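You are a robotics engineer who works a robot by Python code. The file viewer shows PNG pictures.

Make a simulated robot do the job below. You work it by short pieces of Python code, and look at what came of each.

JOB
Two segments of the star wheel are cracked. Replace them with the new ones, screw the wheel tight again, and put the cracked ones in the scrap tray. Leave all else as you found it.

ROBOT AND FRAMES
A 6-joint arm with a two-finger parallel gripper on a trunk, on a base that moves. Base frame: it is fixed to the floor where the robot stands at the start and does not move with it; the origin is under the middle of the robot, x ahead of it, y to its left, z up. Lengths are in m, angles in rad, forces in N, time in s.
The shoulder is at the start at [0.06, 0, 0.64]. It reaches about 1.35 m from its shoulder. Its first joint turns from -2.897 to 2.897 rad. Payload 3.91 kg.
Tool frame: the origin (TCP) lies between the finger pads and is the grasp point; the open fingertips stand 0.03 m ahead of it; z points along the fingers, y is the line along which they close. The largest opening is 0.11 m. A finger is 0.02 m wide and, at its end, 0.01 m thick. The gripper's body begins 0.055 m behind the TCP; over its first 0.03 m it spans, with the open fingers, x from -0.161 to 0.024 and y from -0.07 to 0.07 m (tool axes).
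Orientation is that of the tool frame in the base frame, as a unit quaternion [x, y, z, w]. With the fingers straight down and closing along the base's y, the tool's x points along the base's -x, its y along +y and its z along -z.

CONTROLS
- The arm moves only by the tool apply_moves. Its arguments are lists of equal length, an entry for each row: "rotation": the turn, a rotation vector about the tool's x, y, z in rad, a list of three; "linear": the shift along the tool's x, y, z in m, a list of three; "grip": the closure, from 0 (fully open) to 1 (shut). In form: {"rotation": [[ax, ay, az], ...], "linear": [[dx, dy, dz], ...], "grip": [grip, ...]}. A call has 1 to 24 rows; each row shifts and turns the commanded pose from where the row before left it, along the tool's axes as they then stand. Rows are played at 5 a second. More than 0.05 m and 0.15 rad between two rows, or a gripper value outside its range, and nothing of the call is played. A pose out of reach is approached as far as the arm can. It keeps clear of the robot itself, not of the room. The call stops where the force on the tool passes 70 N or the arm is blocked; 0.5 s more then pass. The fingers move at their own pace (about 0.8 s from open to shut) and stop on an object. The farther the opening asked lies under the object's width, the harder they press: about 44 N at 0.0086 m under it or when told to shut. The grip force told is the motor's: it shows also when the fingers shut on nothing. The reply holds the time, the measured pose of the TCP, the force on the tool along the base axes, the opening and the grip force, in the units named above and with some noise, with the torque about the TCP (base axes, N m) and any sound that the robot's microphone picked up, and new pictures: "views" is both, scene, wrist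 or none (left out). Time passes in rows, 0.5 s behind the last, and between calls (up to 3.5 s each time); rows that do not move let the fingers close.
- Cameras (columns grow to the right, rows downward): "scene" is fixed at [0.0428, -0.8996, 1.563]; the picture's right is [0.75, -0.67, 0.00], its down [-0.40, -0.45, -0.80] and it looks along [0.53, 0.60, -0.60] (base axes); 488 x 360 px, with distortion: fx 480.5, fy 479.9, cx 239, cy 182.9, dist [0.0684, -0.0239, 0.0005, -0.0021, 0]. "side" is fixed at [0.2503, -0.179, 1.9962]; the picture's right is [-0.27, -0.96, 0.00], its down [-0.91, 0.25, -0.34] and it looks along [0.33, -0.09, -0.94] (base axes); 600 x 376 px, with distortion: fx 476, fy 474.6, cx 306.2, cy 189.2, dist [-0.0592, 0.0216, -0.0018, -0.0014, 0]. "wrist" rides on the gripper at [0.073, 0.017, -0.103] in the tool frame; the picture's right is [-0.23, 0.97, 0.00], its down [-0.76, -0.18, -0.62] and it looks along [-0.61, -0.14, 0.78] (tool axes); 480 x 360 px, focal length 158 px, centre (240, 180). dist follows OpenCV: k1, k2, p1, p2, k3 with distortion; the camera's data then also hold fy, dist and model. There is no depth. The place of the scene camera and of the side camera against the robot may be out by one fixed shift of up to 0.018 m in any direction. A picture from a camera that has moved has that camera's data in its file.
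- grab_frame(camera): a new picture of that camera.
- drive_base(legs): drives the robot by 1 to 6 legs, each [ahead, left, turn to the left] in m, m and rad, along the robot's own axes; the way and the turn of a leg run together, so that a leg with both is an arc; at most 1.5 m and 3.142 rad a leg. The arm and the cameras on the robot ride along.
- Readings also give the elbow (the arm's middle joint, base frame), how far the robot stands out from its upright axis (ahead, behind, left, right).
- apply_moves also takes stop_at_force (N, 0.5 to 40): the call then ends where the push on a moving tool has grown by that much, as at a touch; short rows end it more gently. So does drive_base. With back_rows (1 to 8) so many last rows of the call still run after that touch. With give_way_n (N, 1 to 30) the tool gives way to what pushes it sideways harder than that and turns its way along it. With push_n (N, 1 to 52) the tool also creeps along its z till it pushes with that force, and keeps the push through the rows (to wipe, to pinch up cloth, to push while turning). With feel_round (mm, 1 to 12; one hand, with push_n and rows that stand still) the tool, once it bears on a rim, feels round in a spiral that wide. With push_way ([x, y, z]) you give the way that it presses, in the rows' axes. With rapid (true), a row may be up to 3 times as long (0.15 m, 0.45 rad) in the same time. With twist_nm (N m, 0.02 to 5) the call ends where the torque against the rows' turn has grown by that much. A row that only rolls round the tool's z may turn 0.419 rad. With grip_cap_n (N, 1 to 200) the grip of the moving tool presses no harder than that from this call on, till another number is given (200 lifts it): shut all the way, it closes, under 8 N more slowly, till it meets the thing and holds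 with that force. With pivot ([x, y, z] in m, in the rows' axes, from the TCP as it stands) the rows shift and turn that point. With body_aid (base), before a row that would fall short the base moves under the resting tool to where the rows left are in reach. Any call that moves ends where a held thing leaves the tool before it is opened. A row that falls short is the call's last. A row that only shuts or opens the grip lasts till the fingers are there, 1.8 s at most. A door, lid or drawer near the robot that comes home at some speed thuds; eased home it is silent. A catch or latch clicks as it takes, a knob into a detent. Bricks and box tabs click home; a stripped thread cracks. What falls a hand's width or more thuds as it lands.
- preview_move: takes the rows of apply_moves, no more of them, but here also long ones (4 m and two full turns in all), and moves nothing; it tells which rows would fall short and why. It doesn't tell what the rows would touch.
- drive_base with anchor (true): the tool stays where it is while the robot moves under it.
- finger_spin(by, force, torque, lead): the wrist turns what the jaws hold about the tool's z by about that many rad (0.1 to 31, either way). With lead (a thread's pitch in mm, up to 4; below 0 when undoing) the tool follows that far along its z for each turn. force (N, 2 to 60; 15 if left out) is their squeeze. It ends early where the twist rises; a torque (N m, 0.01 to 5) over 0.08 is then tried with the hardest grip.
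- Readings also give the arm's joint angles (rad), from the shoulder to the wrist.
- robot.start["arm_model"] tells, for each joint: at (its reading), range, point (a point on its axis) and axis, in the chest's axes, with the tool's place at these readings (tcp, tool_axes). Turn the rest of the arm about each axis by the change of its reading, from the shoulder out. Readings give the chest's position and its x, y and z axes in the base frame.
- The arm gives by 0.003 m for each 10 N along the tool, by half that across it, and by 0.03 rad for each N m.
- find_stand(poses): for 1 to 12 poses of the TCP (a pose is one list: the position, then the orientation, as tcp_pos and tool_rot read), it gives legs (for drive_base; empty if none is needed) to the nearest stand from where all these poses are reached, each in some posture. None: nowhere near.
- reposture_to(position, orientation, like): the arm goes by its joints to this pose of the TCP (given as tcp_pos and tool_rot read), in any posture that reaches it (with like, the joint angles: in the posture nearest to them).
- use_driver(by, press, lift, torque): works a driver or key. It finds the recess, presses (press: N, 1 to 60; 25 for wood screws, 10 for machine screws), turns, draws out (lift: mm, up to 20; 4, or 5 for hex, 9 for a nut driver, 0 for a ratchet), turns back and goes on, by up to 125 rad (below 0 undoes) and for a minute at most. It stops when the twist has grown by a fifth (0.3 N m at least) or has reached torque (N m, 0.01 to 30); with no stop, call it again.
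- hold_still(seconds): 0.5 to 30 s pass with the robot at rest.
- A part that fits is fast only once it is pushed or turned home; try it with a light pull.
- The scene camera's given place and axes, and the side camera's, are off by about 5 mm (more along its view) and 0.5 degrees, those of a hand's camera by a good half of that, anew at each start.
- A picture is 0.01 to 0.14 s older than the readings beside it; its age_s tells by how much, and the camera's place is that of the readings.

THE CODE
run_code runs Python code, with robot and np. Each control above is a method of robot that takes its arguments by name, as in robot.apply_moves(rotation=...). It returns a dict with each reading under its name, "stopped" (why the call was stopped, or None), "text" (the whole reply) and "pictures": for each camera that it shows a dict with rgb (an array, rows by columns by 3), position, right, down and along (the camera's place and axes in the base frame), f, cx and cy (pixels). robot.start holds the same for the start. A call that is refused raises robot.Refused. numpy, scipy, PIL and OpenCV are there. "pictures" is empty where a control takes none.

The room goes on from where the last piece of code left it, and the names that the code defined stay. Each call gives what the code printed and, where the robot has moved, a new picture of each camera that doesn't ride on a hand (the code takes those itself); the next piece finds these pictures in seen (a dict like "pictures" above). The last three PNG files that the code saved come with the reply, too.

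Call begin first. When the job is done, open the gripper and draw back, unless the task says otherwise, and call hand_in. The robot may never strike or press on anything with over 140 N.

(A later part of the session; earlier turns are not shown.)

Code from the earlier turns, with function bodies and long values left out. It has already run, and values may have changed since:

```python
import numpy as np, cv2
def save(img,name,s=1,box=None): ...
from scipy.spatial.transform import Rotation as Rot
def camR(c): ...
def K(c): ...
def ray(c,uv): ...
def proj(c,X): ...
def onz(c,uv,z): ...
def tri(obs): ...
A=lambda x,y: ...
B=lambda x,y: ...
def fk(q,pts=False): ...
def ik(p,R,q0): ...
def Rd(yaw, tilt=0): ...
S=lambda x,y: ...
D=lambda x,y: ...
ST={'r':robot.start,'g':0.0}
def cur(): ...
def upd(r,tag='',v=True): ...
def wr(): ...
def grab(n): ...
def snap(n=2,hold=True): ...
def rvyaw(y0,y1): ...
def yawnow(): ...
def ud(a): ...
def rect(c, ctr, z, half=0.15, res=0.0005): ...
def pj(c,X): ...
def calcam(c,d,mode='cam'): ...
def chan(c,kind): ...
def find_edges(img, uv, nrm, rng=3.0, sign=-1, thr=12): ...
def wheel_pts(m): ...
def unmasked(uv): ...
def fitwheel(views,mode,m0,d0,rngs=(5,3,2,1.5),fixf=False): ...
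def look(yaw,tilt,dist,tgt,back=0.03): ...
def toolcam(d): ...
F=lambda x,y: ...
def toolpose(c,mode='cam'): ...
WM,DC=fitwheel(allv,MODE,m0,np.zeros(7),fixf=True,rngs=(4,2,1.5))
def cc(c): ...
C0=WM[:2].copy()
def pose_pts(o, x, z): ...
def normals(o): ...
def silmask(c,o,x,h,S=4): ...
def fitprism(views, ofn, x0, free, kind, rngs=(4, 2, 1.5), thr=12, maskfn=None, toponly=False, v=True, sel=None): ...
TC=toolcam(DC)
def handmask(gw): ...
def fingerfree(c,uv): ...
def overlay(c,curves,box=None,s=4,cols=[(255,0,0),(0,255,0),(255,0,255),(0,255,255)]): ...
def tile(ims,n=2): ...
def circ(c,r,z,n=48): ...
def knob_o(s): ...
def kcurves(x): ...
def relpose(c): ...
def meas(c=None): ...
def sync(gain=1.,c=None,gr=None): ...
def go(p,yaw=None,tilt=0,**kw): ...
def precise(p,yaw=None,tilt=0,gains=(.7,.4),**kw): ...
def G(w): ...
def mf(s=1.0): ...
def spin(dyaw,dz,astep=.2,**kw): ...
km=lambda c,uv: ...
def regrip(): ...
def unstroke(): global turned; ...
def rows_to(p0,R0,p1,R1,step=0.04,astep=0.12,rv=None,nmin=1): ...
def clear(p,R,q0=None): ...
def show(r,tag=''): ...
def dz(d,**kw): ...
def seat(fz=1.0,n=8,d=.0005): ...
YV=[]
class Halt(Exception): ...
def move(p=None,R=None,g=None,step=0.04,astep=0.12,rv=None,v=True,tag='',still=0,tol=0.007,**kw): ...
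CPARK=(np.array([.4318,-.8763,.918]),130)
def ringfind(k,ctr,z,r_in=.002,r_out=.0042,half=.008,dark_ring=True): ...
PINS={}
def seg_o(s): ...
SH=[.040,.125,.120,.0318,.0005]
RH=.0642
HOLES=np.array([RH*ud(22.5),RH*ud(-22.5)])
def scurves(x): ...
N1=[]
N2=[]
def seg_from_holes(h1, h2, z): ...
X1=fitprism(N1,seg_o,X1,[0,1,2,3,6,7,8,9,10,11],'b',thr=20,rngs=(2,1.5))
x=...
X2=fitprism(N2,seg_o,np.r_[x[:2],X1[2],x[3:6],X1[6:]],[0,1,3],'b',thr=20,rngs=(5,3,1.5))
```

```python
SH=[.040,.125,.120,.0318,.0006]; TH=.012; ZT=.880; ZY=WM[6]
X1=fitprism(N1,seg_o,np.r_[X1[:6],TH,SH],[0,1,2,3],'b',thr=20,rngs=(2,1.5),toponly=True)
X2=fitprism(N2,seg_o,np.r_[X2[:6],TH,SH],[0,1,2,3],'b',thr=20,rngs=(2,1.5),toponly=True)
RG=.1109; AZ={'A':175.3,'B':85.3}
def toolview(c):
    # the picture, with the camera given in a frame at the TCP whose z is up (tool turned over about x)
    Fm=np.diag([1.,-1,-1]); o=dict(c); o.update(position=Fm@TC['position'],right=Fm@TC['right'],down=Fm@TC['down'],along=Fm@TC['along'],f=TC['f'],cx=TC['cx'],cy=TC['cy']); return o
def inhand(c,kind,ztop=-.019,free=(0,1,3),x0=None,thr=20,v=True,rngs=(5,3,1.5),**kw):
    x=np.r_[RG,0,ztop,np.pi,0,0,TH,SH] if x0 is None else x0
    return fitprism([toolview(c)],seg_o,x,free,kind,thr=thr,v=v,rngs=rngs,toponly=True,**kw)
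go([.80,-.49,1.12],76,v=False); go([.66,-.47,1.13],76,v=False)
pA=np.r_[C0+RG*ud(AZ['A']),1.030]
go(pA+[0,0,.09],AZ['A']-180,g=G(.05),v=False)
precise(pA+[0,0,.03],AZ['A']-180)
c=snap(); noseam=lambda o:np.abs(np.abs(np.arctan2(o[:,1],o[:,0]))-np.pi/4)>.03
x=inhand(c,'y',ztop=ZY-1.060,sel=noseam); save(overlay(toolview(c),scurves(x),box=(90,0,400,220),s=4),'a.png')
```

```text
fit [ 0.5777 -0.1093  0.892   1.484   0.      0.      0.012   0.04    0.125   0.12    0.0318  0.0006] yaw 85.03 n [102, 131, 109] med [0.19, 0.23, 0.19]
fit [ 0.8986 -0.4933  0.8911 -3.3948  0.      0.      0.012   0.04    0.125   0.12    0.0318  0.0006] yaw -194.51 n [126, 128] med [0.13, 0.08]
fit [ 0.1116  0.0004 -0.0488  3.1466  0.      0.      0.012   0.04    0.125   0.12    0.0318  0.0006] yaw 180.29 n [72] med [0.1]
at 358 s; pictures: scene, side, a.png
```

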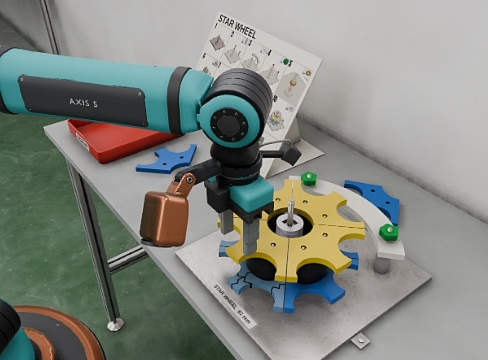

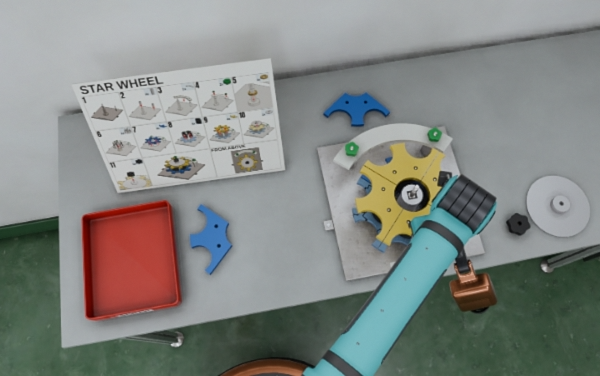

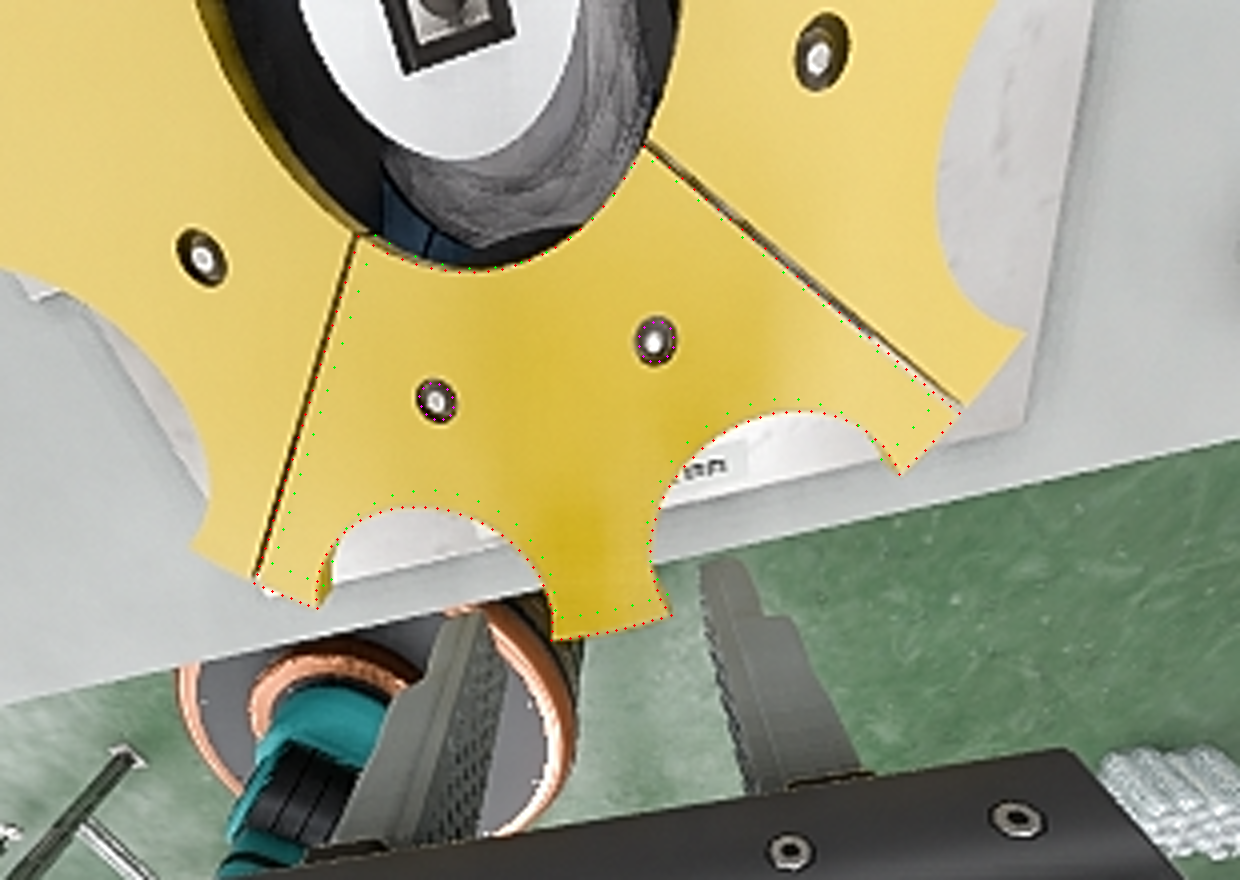

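```python
Fm=np.diag([1.,-1,-1])
def gp_err(x):
    # where the tooth's waist lies in the up-tool frame, and its yaw error
    P_,_=pose_pts(np.array([[RG,0]]),x,0); return P_[0],np.degrees((x[3])%(2*np.pi)-np.pi)
def nudge(dx=0,dy=0,dz_=0,dyaw=0,**kw):
    # shift in the up-tool frame (x to the camera side, y left, z up); yaw about the TCP
    R=ST['Rc']; p=ST['pc']+R@Fm@np.array([dx,dy,dz_]); ST['yaw']+=dyaw
    return move(p,Rot.from_rotvec([0,0,np.radians(dyaw)]).as_matrix()@R,**kw)
r=dz(-.03,step=.006,stop_at_force=5)
c=snap(); x=inhand(c,'y',sel=noseam,free=(0,1,2,3)); e,ey=gp_err(x); print(e,ey)
nudge(e[0],e[1],0,ey,v=False)
c=snap(); x=inhand(c,'y',sel=noseam,free=(0,1,2,3)); print(gp_err(x)); REF={'yA_open':c}
move(g=1,still=6,tag='grip'); print(mf(.8))
c=snap(); x=inhand(c,'y',sel=noseam,free=(0,1,2,3)); print(gp_err(x)); REF['yA']=c; REF['yA_pc']=(ST['pc'].copy(),ST['Rc'].copy())
save(overlay(toolview(c),scurves(x),box=(60,0,440,220),s=3),'a.png')
r=dz(.004,step=.002,stop_at_force=8); print(mf(.6))
c=snap(); save(c,'b.png',3,(60,0,440,220))
```

```text
t 359.7 p [0.4136, -0.4839, 1.0312] yaw -5.0 z [ 0.002 -0.   ] F [-0.3, -0.7, 0.3] T [0.0, 0.02, 0.0] w 0.0495 gf 0.1 stop None []
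fit [ 0.1122 -0.0001 -0.0198  3.1461  0.      0.      0.012   0.04    0.125   0.12    0.0318  0.0006] yaw 180.26 n [73] med [0.12]
[ 0.0013 -0.0006 -0.0198] 0.25542386717034893
fit [ 0.1103 -0.001  -0.0196  3.136   0.      0.      0.012   0.04    0.125   0.12    0.0318  0.0006] yaw 179.68 n [69] med [0.08]
(array([-0.0006, -0.0004, -0.0196]), np.float64(-0.3194233861024064))
grip t 363.0 p [0.4145, -0.4846, 1.0306] yaw -4.5 z [0.    0.002] F [0.4, -0.8, 1.7] T [-0.04, -0.09, 0.0] w 0.0325 gf 44.1 stop None ['mean force: [0.25, -0.26, 1.1]']
[ 0.06 -0.25  1.03]
fit [ 0.1105 -0.0003 -0.0196  3.1322  0.      0.      0.012   0.04    0.125   0.12    0.0318  0.0006] yaw 179.46 n [54] med [0.07]
(array([-0.0004,  0.0007, -0.0196]), np.float64(-0.5386921368977252))
 t 365.2 p [0.4159, -0.4852, 1.0335] yaw -4.5 z [-0.004  0.002] F [-0.2, -0.3, -0.6] T [0.0, 0.03, 0.02] w 0.0325 gf 43.3 stop None []
[-0.12 -0.11 -0.83]
at 366 s; pictures: scene, side, a.png, b.png
```

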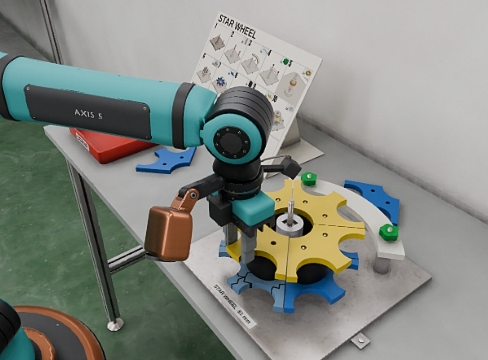

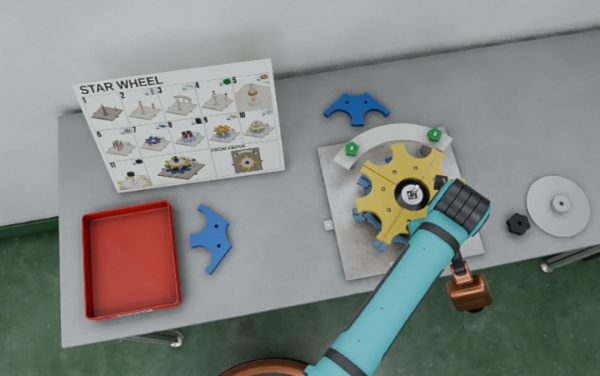

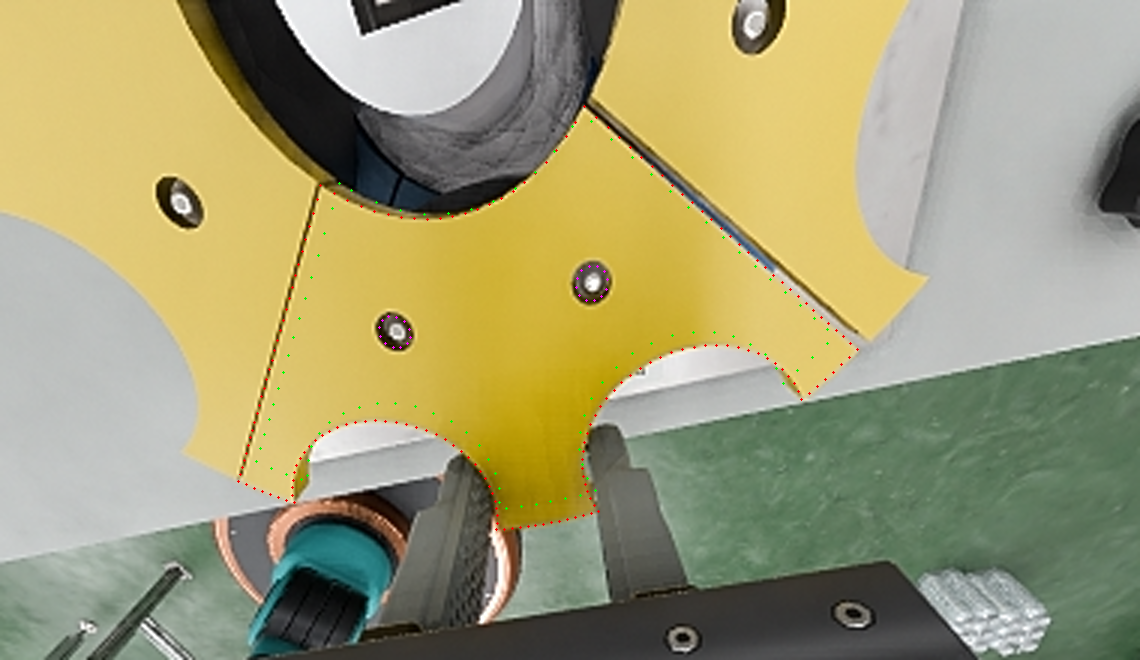

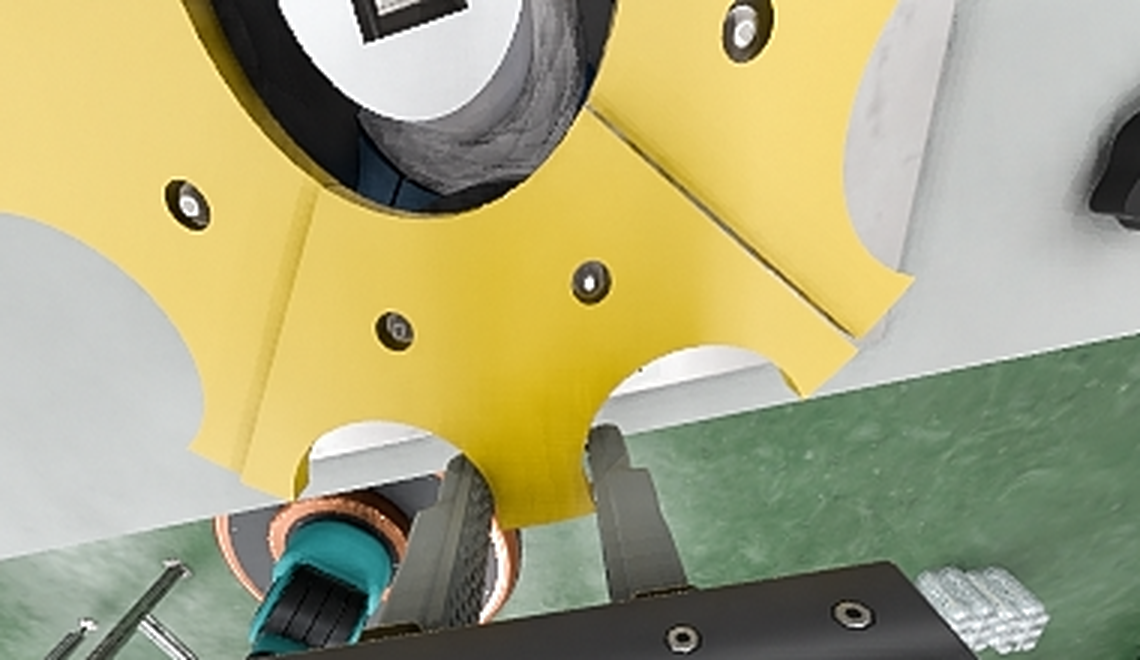

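```python
r=dz(.022,step=.004,stop_at_force=6)
c=snap(); REF['yA_up']=c; save(c,'a.png',3,(60,0,440,220))
go(ST['pc']+[-.02,0,.05],step=.02,v=False)
S1=np.array([.425,-.2]); print(clear([*S1,.911],Rd(-5)))
go([*S1,1.10],-5,step=.03,v=False)
c=snap(); x=inhand(c,'y',free=(0,1,2,3,4,5)); print(gp_err(x))
go([*S1,.96],step=.03,v=False); sync(.8); go([*S1,.925],step=.02,v=False)
c=snap(); save(c,'b.png',2)
```

```text
t 368.0 p [0.4151, -0.4859, 1.0565] yaw -4.5 z [-0.004  0.002] F [-0.1, 0.6, -0.4] T [-0.02, 0.03, 0.01] w 0.0325 gf 44.3 stop None []
{'err': np.float64(0.0), 'table': np.float64(0.171), 'wheel': np.float64(0.15), 'board': np.float64(0.215), 'q': array([ 0.5 , -0.29,  0.  ,  2.13, -0.  ,  1.29,  2.73])}
fit [ 0.1103 -0.     -0.0195  3.1353 -0.0091  0.0024  0.012   0.04    0.125   0.12    0.0318  0.0006] yaw 179.64 n [107] med [0.12]
(array([-0.0006,  0.0007, -0.0192]), np.float64(-0.361623972274303))
at 377 s; pictures: scene, side, a.png, b.png
```

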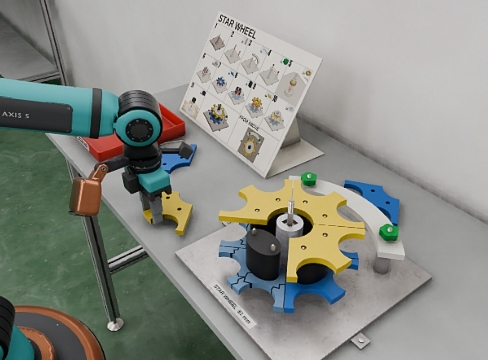

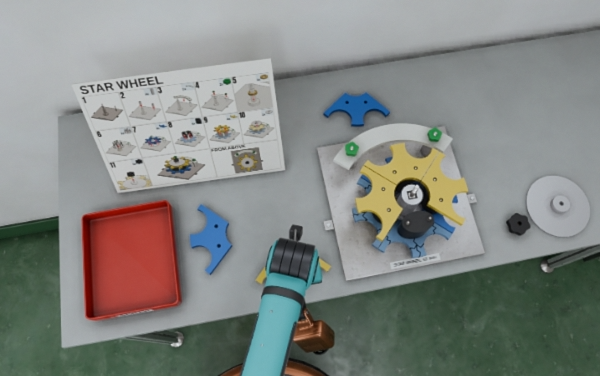

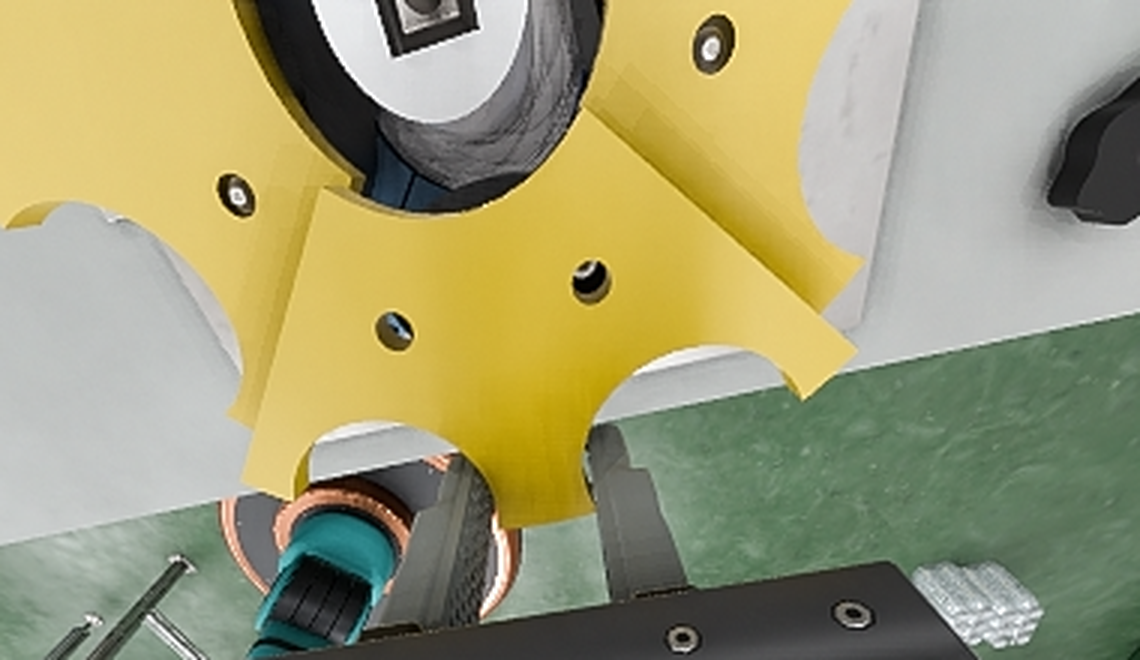

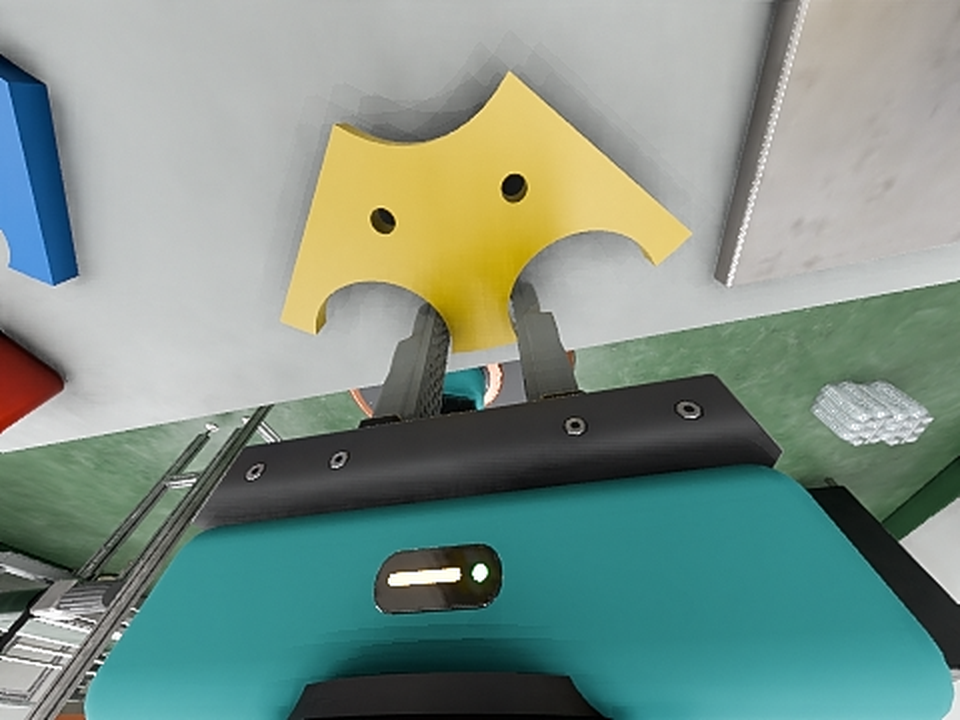

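```python
r=go([*S1,.905],stop_at_force=3,step=.003); seat(.6)
YPARK=(ST['pc'].copy(),ST['yaw'])
move(g=G(.05),still=4,v=False); c=snap(); x=inhand(c,'y',free=(0,1,2,3)); print(gp_err(x))
dz(.04,step=.02,v=False); go([*S1,1.1],v=False)
go(np.r_[C0+.11*ud(175.3),1.10],-5,g=G(.1),v=False); sync(.7)
SV=[]
for rr,z,y in [(.11,1.07,-5),(.14,1.06,-5),(.07,1.10,85),(.03,1.105,175),(.07,1.10,265)]:
    if abs(y-ST['yaw'])>10: go([*ST['pc'][:2],1.105],v=False)
    go(np.r_[C0+rr*ud(175.3),z],y,v=False); SV.append(cc(snap()))
save(tile([k['rgb'][:220,60:440] for k in SV]),'a.png',2)
save(tile([rect(k,C0+.06*ud(175.3),ZY-TH,half=.075,res=.0003) for k in SV],3),'b.png')
```

```text
t 378.9 p [0.4255, -0.1985, 0.9095] yaw -5.0 z [ 0.004 -0.   ] F [-0.5, -0.1, 0.6] T [0.01, -0.01, 0.0] w 0.0325 gf 43.6 stop stopped in row 7: the force on the tool changed by as much as was asked []
seat [0.77 0.17 2.35] pc [ 0.425  -0.2     0.9087] meas [ 0.4245 -0.1991  0.9114]
fit [ 0.1104  0.0003 -0.0187  3.1354  0.      0.      0.012   0.04    0.125   0.12    0.0318  0.0006] yaw 179.65 n [123] med [0.08]
(array([-0.0005,  0.001 , -0.0187]), np.float64(-0.35496373103343004))
at 406 s; pictures: scene, side, a.png, b.png
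```

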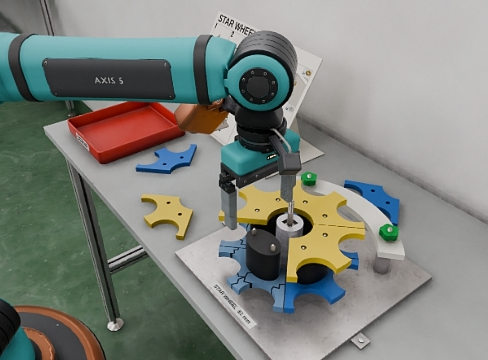

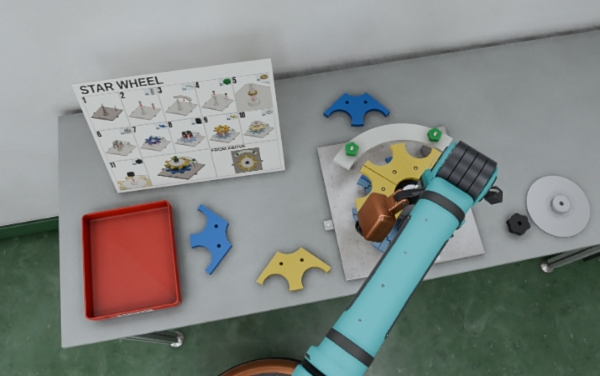

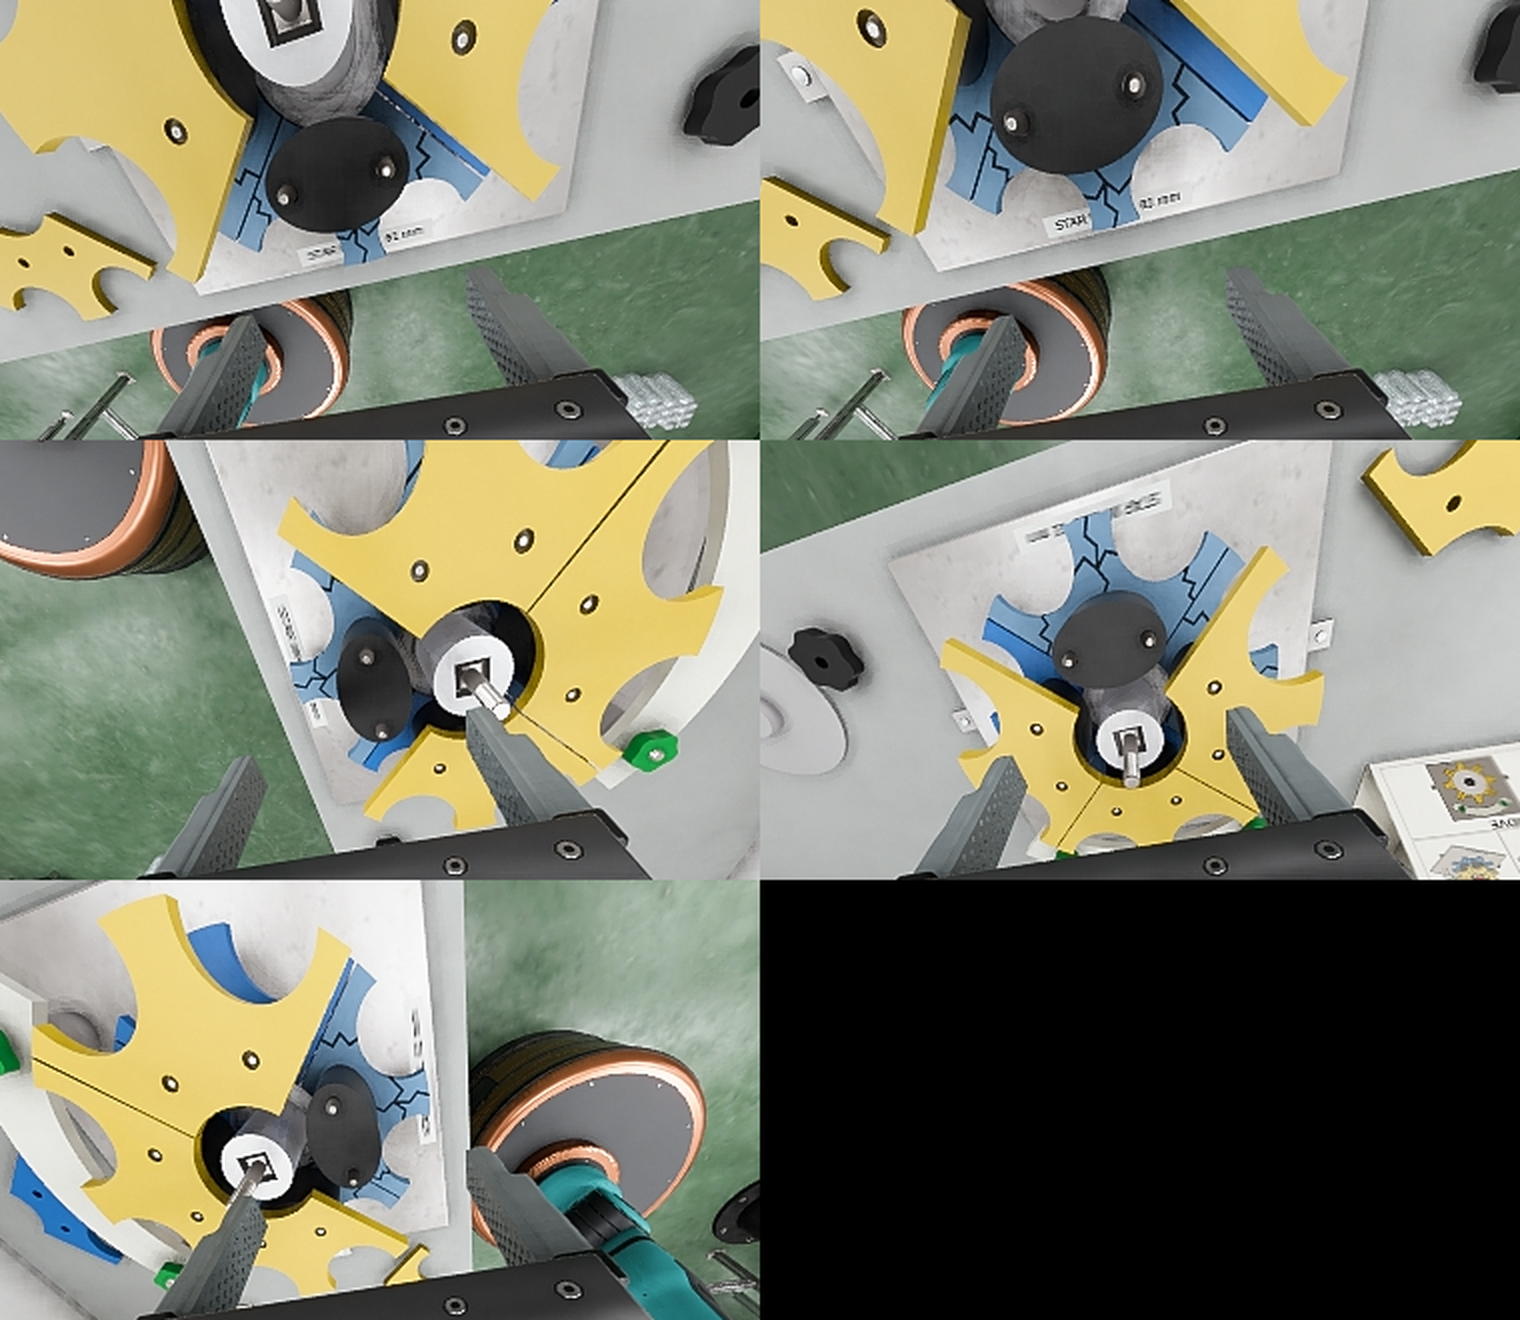

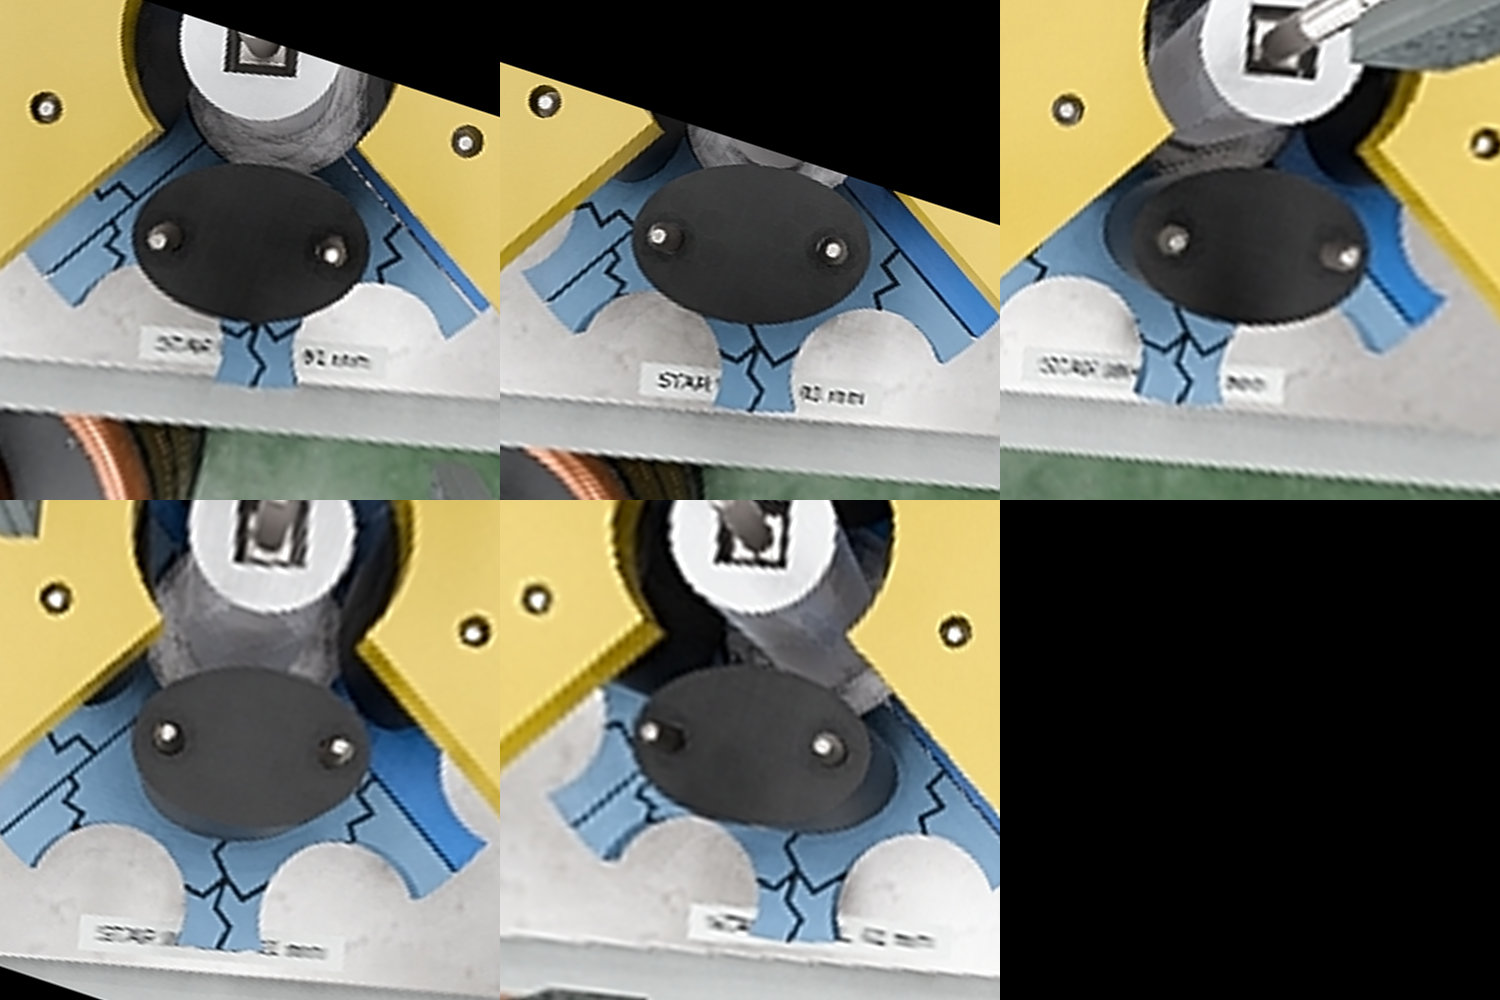

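```python
def ell_o(s):
    a=np.radians(np.arange(0,360,4.)); return np.stack([s[0]*np.cos(a),s[1]*np.sin(a)],1)
def chan(c,kind):
    a=c['rgb'].astype(np.float32)
    if kind=='y': return (a[...,0]+a[...,1])/2-a[...,2]
    if kind=='b': return a[...,2]-a[...,0]
    if kind=='k': return 255-a.mean(2)
    if kind=='kb': return 255-np.minimum(a.max(2),140)
    if kind=='w': return a.mean(2)
RS=RH*np.cos(np.pi/8)
XS=fitprism(SV[:2]+SV[3:4],ell_o,[*(C0+RS*ud(175.3)),ZY-TH,np.radians(175.3),0,0,.055,.024,.0357],[0,1,3,7,8],'kb',thr=12,toponly=True,rngs=(3,2,1.5))
outer=lambda o:(np.hypot(o[:,0],o[:,1])>.085)&noseam(o)
XB=fitprism(SV,seg_o,np.r_[C0,.94,np.radians(175.3),0,0,TH,SH],[0,1,2,3],'b',thr=15,toponly=True,sel=outer,rngs=(4,3,1.5))
ZB=XB[2]
def ecurves(x): return [pose_pts(ell_o(x[7:]),x,0)[0],pose_pts(ell_o(x[7:]),x,-x[6])[0][::2]]
XS[6]=XS[2]-ZB
pinc=lambda z,r,ids:np.vstack([circ(PINS[i],r,z,10) for i in ids])
save(tile([overlay(k,ecurves(XS)+[scurves(XB)[0],np.vstack([pinc(1.009,.0015,(3,4)),circ(C0,.0235,1.008)])],s=4) for k in SV[1:]]),'a.png')
def onplane(c,uv,n,d):
    v=ray(c,uv); return c['position']+v*(d-c['position']@n)/(v@n)
for uv in [F(1148,459),F(1180,459),F(1194,500),F(1212,502),F(1245,618)]: print(onplane(TC,uv,np.array([1.,0,0]),.01)-[0,.014,0])
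```

```text
fit [ 0.4663 -0.4897  0.9992  3.0565  0.      0.      0.055   0.0239  0.0359] yaw 175.13 n [70, 74, 45] med [0.3, 0.14, 0.43]
fit [ 0.5248 -0.4944  0.9381  3.0595  0.      0.      0.012   0.04    0.125   0.12    0.0318  0.0006] yaw 175.30 n [43, 52, 46, 34, 42] med [0.3, 0.13, 0.15, 0.31, 0.29]
[0.01   0.0005 0.031 ]
[0.01   0.0098 0.0265]
[0.01   0.0105 0.0022]
[ 0.01    0.0147 -0.0004]
[ 0.01    0.0136 -0.0417]
at 406 s; pictures: a.png
```

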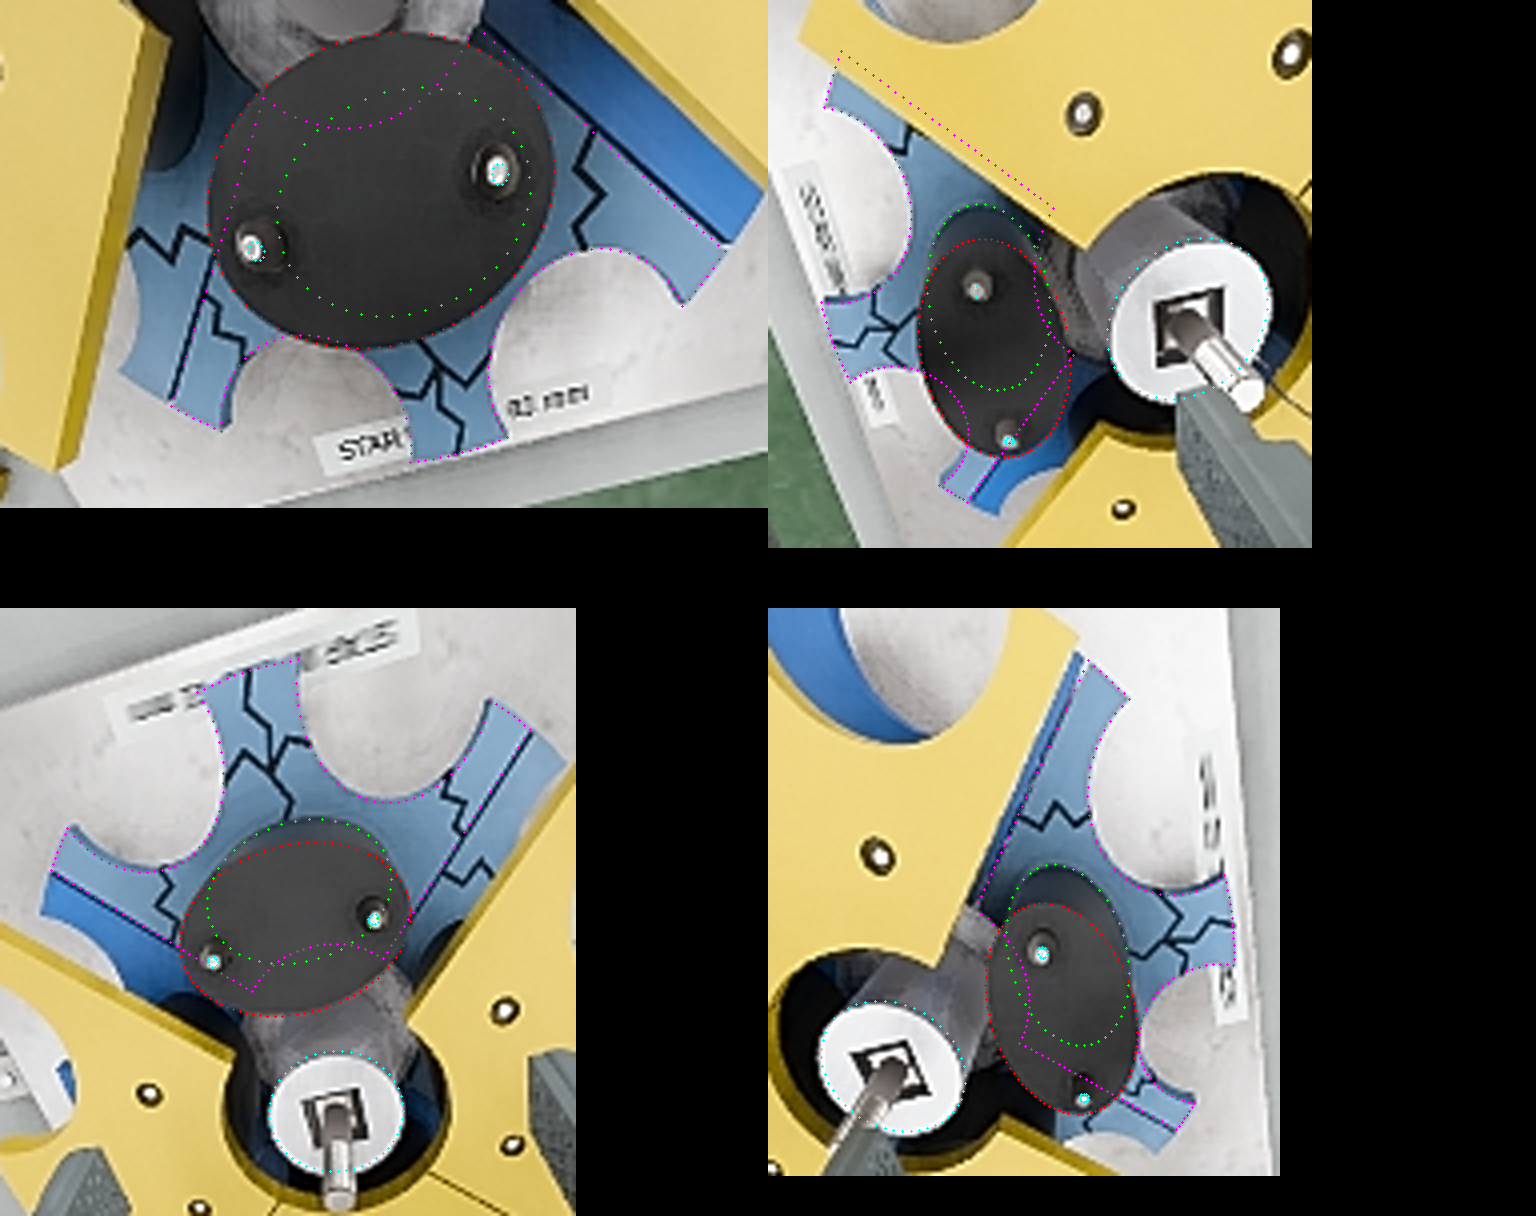

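```python
EL=[.024,.036]; HS=.061; ZS=ZY-TH
def sp_inhand(c,ztop,x0=None,free=(0,1,3),v=True,px=0.004):
    x=np.r_[px,0,ztop,0,0,0,HS,EL] if x0 is None else x0
    return fitprism([toolview(c)],ell_o,x,free,'kb',thr=12,toponly=True,rngs=(4,2,1.5),v=v)
def ring_o(s):
    # three segments that remain when the one along +x is out
    o=seg_o(s); parts=[]
    for k in (1,2,3):
        a=k*np.pi/2; Rk=np.array([[np.cos(a),-np.sin(a)],[np.sin(a),np.cos(a)]]); parts.append(o@Rk.T)
    n=len(o); return np.vstack([parts[0][:129],parts[1][30:129],parts[2][30:],parts[1][159:],parts[0][159:]])
def wheel_in(c,ztop,rr,held=None,free=(0,1,3),v=True,rngs=(5,3,1.5)):
    k=toolview(c); M=handmask(c['gw'])
    if held is not None:
        Hm=silmask(k,held[0],held[1],held[1][6],S=1); M=M|cv2.dilate(Hm,np.ones((7,7),np.uint8))
    def mk(c_,uv):
        u=np.clip(np.round(uv).astype(int),0,[479,359]); return M[u[:,1],u[:,0]]==0
    return fitprism([k],ring_o,np.r_[rr,0,ztop,np.pi,0,0,TH,SH],free,'y',thr=20,rngs=rngs,maskfn=mk,v=v)
def rcurves(x): 
    return [pose_pts(ring_o(x[7:]),x,0)[0], pose_pts(np.vstack([circ(RH*ud(22.5+45*i),.0018,0,10)[:,:2] for i in range(8)]),x,-.002)[0]]
go([*ST['pc'][:2],1.11],v=False); az=AZ['A']; yw=az-180
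go(np.r_[C0+.088*ud(az),1.11],yw,g=G(.079),v=False)
precise(np.r_[C0+.088*ud(az),1.05],yw)
r=go(np.r_[C0+.088*ud(az),1.016],stop_at_force=4,step=.006)
c=snap(); x=sp_inhand(c,ZS-1.016,px=.088-RS); xw=wheel_in(c,ZY-1.016,.088)
save(overlay(toolview(c),ecurves(x)+rcurves(xw),box=(40,0,460,220),s=3),'a.png')
```

```text
t 421.4 p [0.4369, -0.4853, 1.0159] yaw -4.7 z [ 0.002 -0.004] F [-0.2, 0.1, -0.8] T [0.01, -0.02, -0.01] w 0.079 gf 0.1 stop None []
fit [ 0.0302 -0.0001 -0.0168  0.0136  0.      0.      0.061   0.024   0.036 ] yaw 0.78 n [60] med [0.26]
fit [ 0.0891 -0.     -0.0048  3.1433  0.      0.      0.012   0.04    0.125   0.12    0.0318  0.0006] yaw 180.10 n [151] med [0.19]
at 422 s; pictures: scene, side, a.png
```

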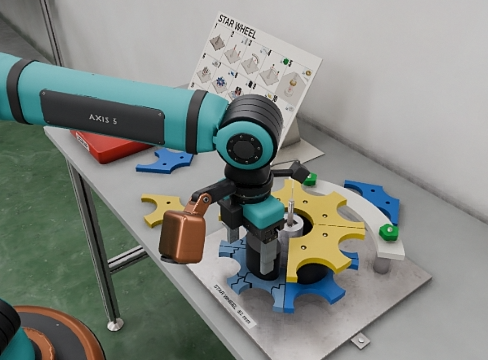

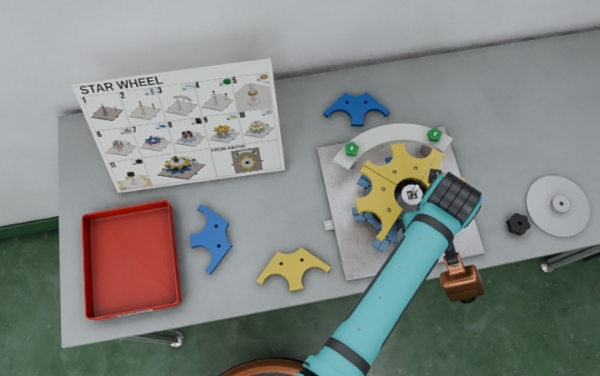

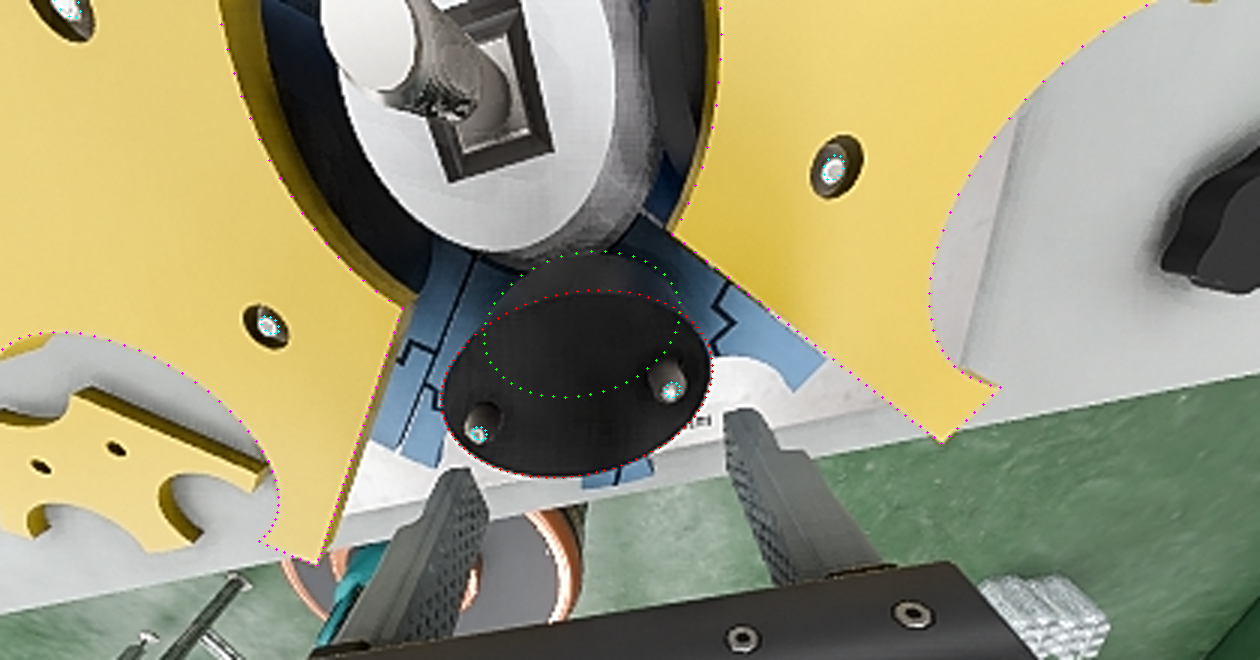

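```python
r=nudge(.026,-.0004,0,0,stop_at_force=3,step=.005)
c=snap(); x=sp_inhand(c,ZS-1.016); xw=wheel_in(c,ZY-1.016,.063)
save(overlay(toolview(c),ecurves(x)+rcurves(xw),box=(40,0,460,220),s=3),'a.png')
assert not r['stopped'] and abs(x[1])<.002
move(g=1,still=6,tag='grip'); print(mf(.8))
c=snap(); x=sp_inhand(c,ZS-1.016); xw=wheel_in(c,ZY-1.016,.063); REF['sA']=c; REF['sA_fit']=(x,xw); REF['sA_pc']=(ST['pc'].copy(),ST['Rc'].copy())
r=dz(.012,step=.003,stop_at_force=6); print(mf(.6))
c=snap(); x=sp_inhand(c,ZS-1.016); save(overlay(toolview(c),ecurves(x),box=(40,0,460,220),s=3),'b.png')
```

```text
t 423.5 p [0.4618, -0.4902, 1.0166] yaw -4.7 z [-0.    -0.004] F [0.0, 0.2, 0.7] T [-0.01, 0.01, -0.04] w 0.079 gf 0.0 stop None []
fit [ 0.0048  0.0016 -0.0168 -0.0198  0.      0.      0.061   0.024   0.036 ] yaw -1.14 n [40] med [0.14]
fit [ 0.0638  0.0011 -0.0048  3.1432  0.      0.      0.012   0.04    0.125   0.12    0.0318  0.0006] yaw 180.09 n [158] med [0.18]
grip t 425.8 p [0.4621, -0.4905, 1.0163] yaw -4.6 z [-0.    -0.002] F [-0.3, 0.4, 1.7] T [-0.04, 0.0, 0.01] w 0.0711 gf 44.0 stop None ['mean force: [-0.5, 1.07, 0.89]']
[-0.49  1.33  1.24]
fit [ 0.005  -0.0001 -0.0168  0.0313  0.      0.      0.061   0.024   0.036 ] yaw 1.80 n [30] med [0.14]
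fit [ 0.0638  0.001  -0.0048  3.1451  0.      0.      0.012   0.04    0.125   0.12    0.0318  0.0006] yaw 180.20 n [171] med [0.18]
 t 428.4 p [0.4622, -0.4891, 1.0283] yaw -4.7 z [-0.    -0.002] F [-0.1, 0.5, -1.4] T [0.03, -0.01, 0.04] w 0.0711 gf 44.3 stop None []
[-0.1  -0.43 -2.22]
fit [ 0.005   0.     -0.0168  0.0276  0.      0.      0.061   0.024   0.036 ] yaw 1.58 n [29] med [0.11]
at 430 s; pictures: scene, side, a.png, b.png
```

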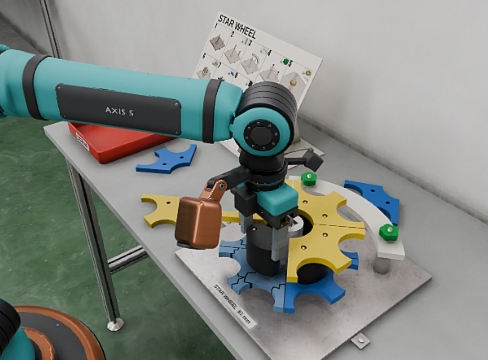

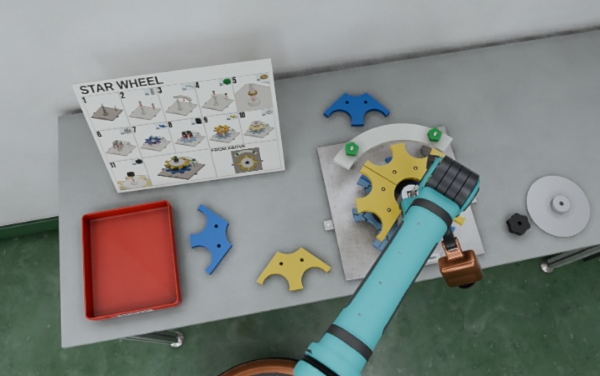

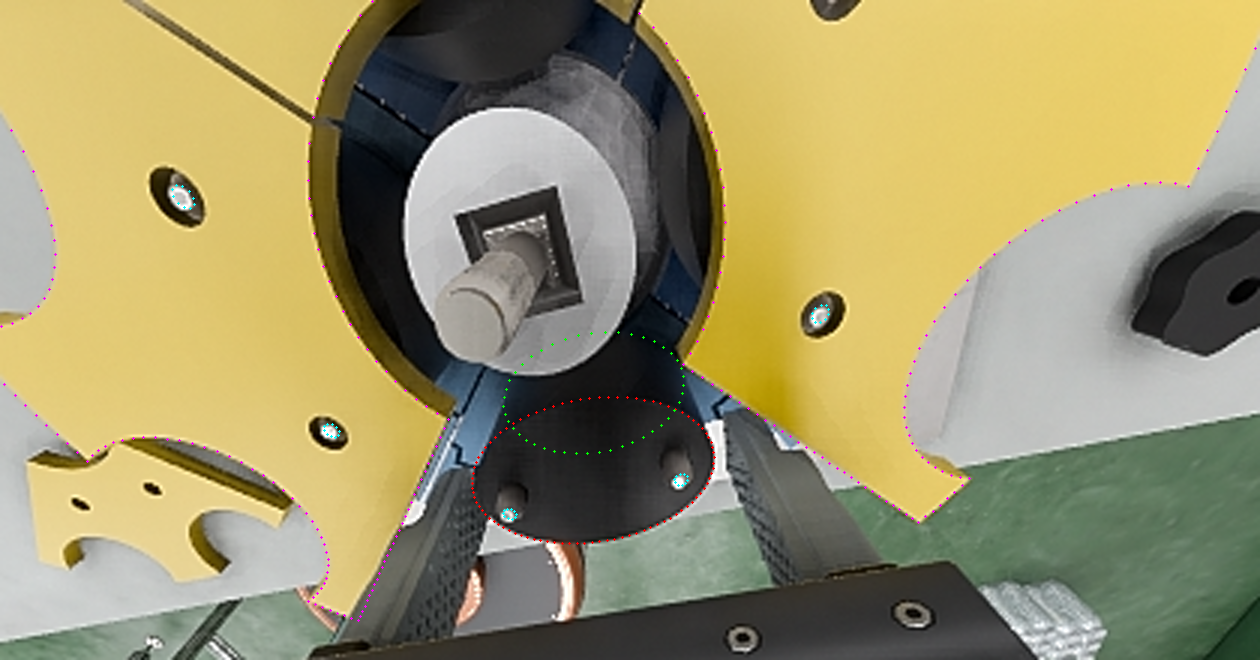

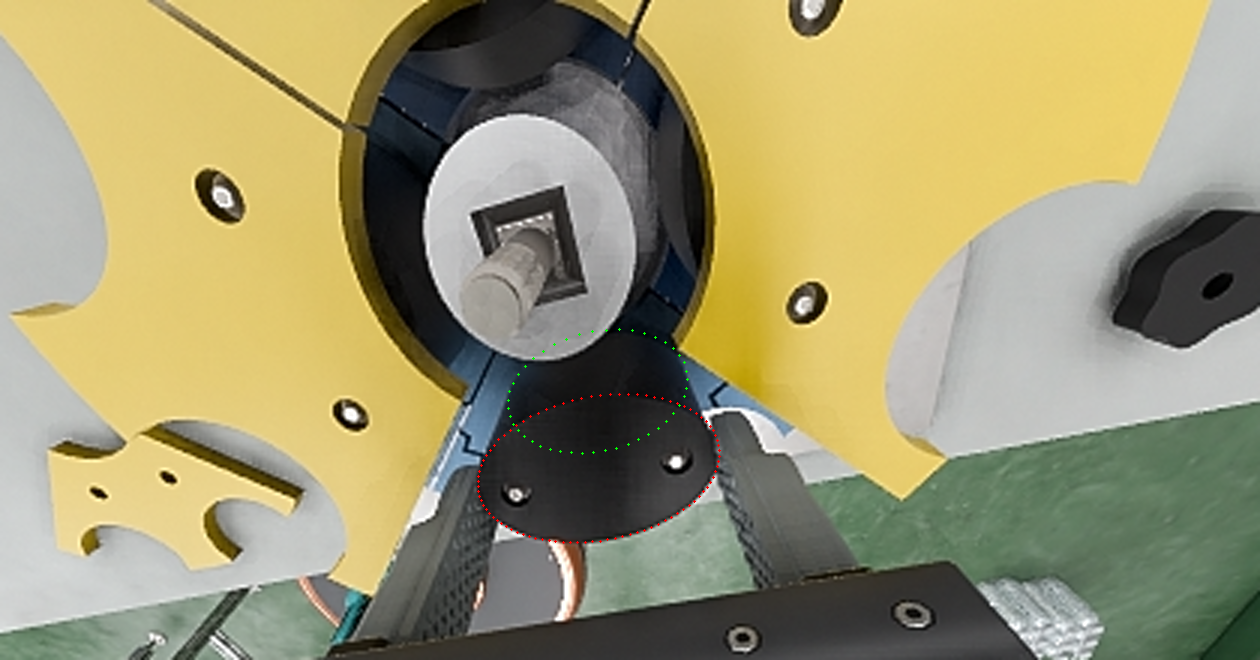

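```python
r=dz(.062,step=.005,stop_at_force=5); assert not r['stopped']; print(mf(.6))
c=snap(); REF['sA_up']=c; x=sp_inhand(c,ZS-1.016); xw=wheel_in(c,ZY-1.090,.063,held=(ell_o(EL),x))
save(overlay(toolview(c),ecurves(x)+rcurves(xw),box=(120,20,380,220),s=5),'a.png')
dz(.02,step=.01,v=False)
go(ST['pc']+[-.02,0.0,.02],step=.02,v=False)
SP=np.array([.65,-.195])
go([.47,-.28,1.13],-5,step=.03,v=False); go([*SP,1.11],step=.03,v=False); go([*SP,1.0],step=.03,v=False); sync(.8); go([*SP,.97],step=.02,v=False)
c=snap(); x=sp_inhand(c,ZS-1.016,free=(0,1,3)); save(overlay(toolview(c),ecurves(x),box=(0,0,480,220),s=3),'b.png')
```

```text
t 432.6 p [0.463, -0.4888, 1.0901] yaw -4.7 z [-0.    -0.002] F [0.8, -0.7, -2.5] T [0.03, 0.01, -0.01] w 0.0711 gf 43.8 stop None []
[-0.11  0.   -2.16]
fit [ 0.0048  0.0008 -0.0168 -0.011   0.      0.      0.061   0.024   0.036 ] yaw -0.63 n [30] med [0.08]
fit [ 0.0635  0.0001 -0.0788  3.1453  0.      0.      0.012   0.04    0.125   0.12    0.0318  0.0006] yaw 180.21 n [247] med [0.24]
fit [ 0.005  -0.0002 -0.0168  0.0367  0.      0.      0.061   0.024   0.036 ] yaw 2.11 n [30] med [0.13]
at 443 s; pictures: scene, side, a.png, b.png
```

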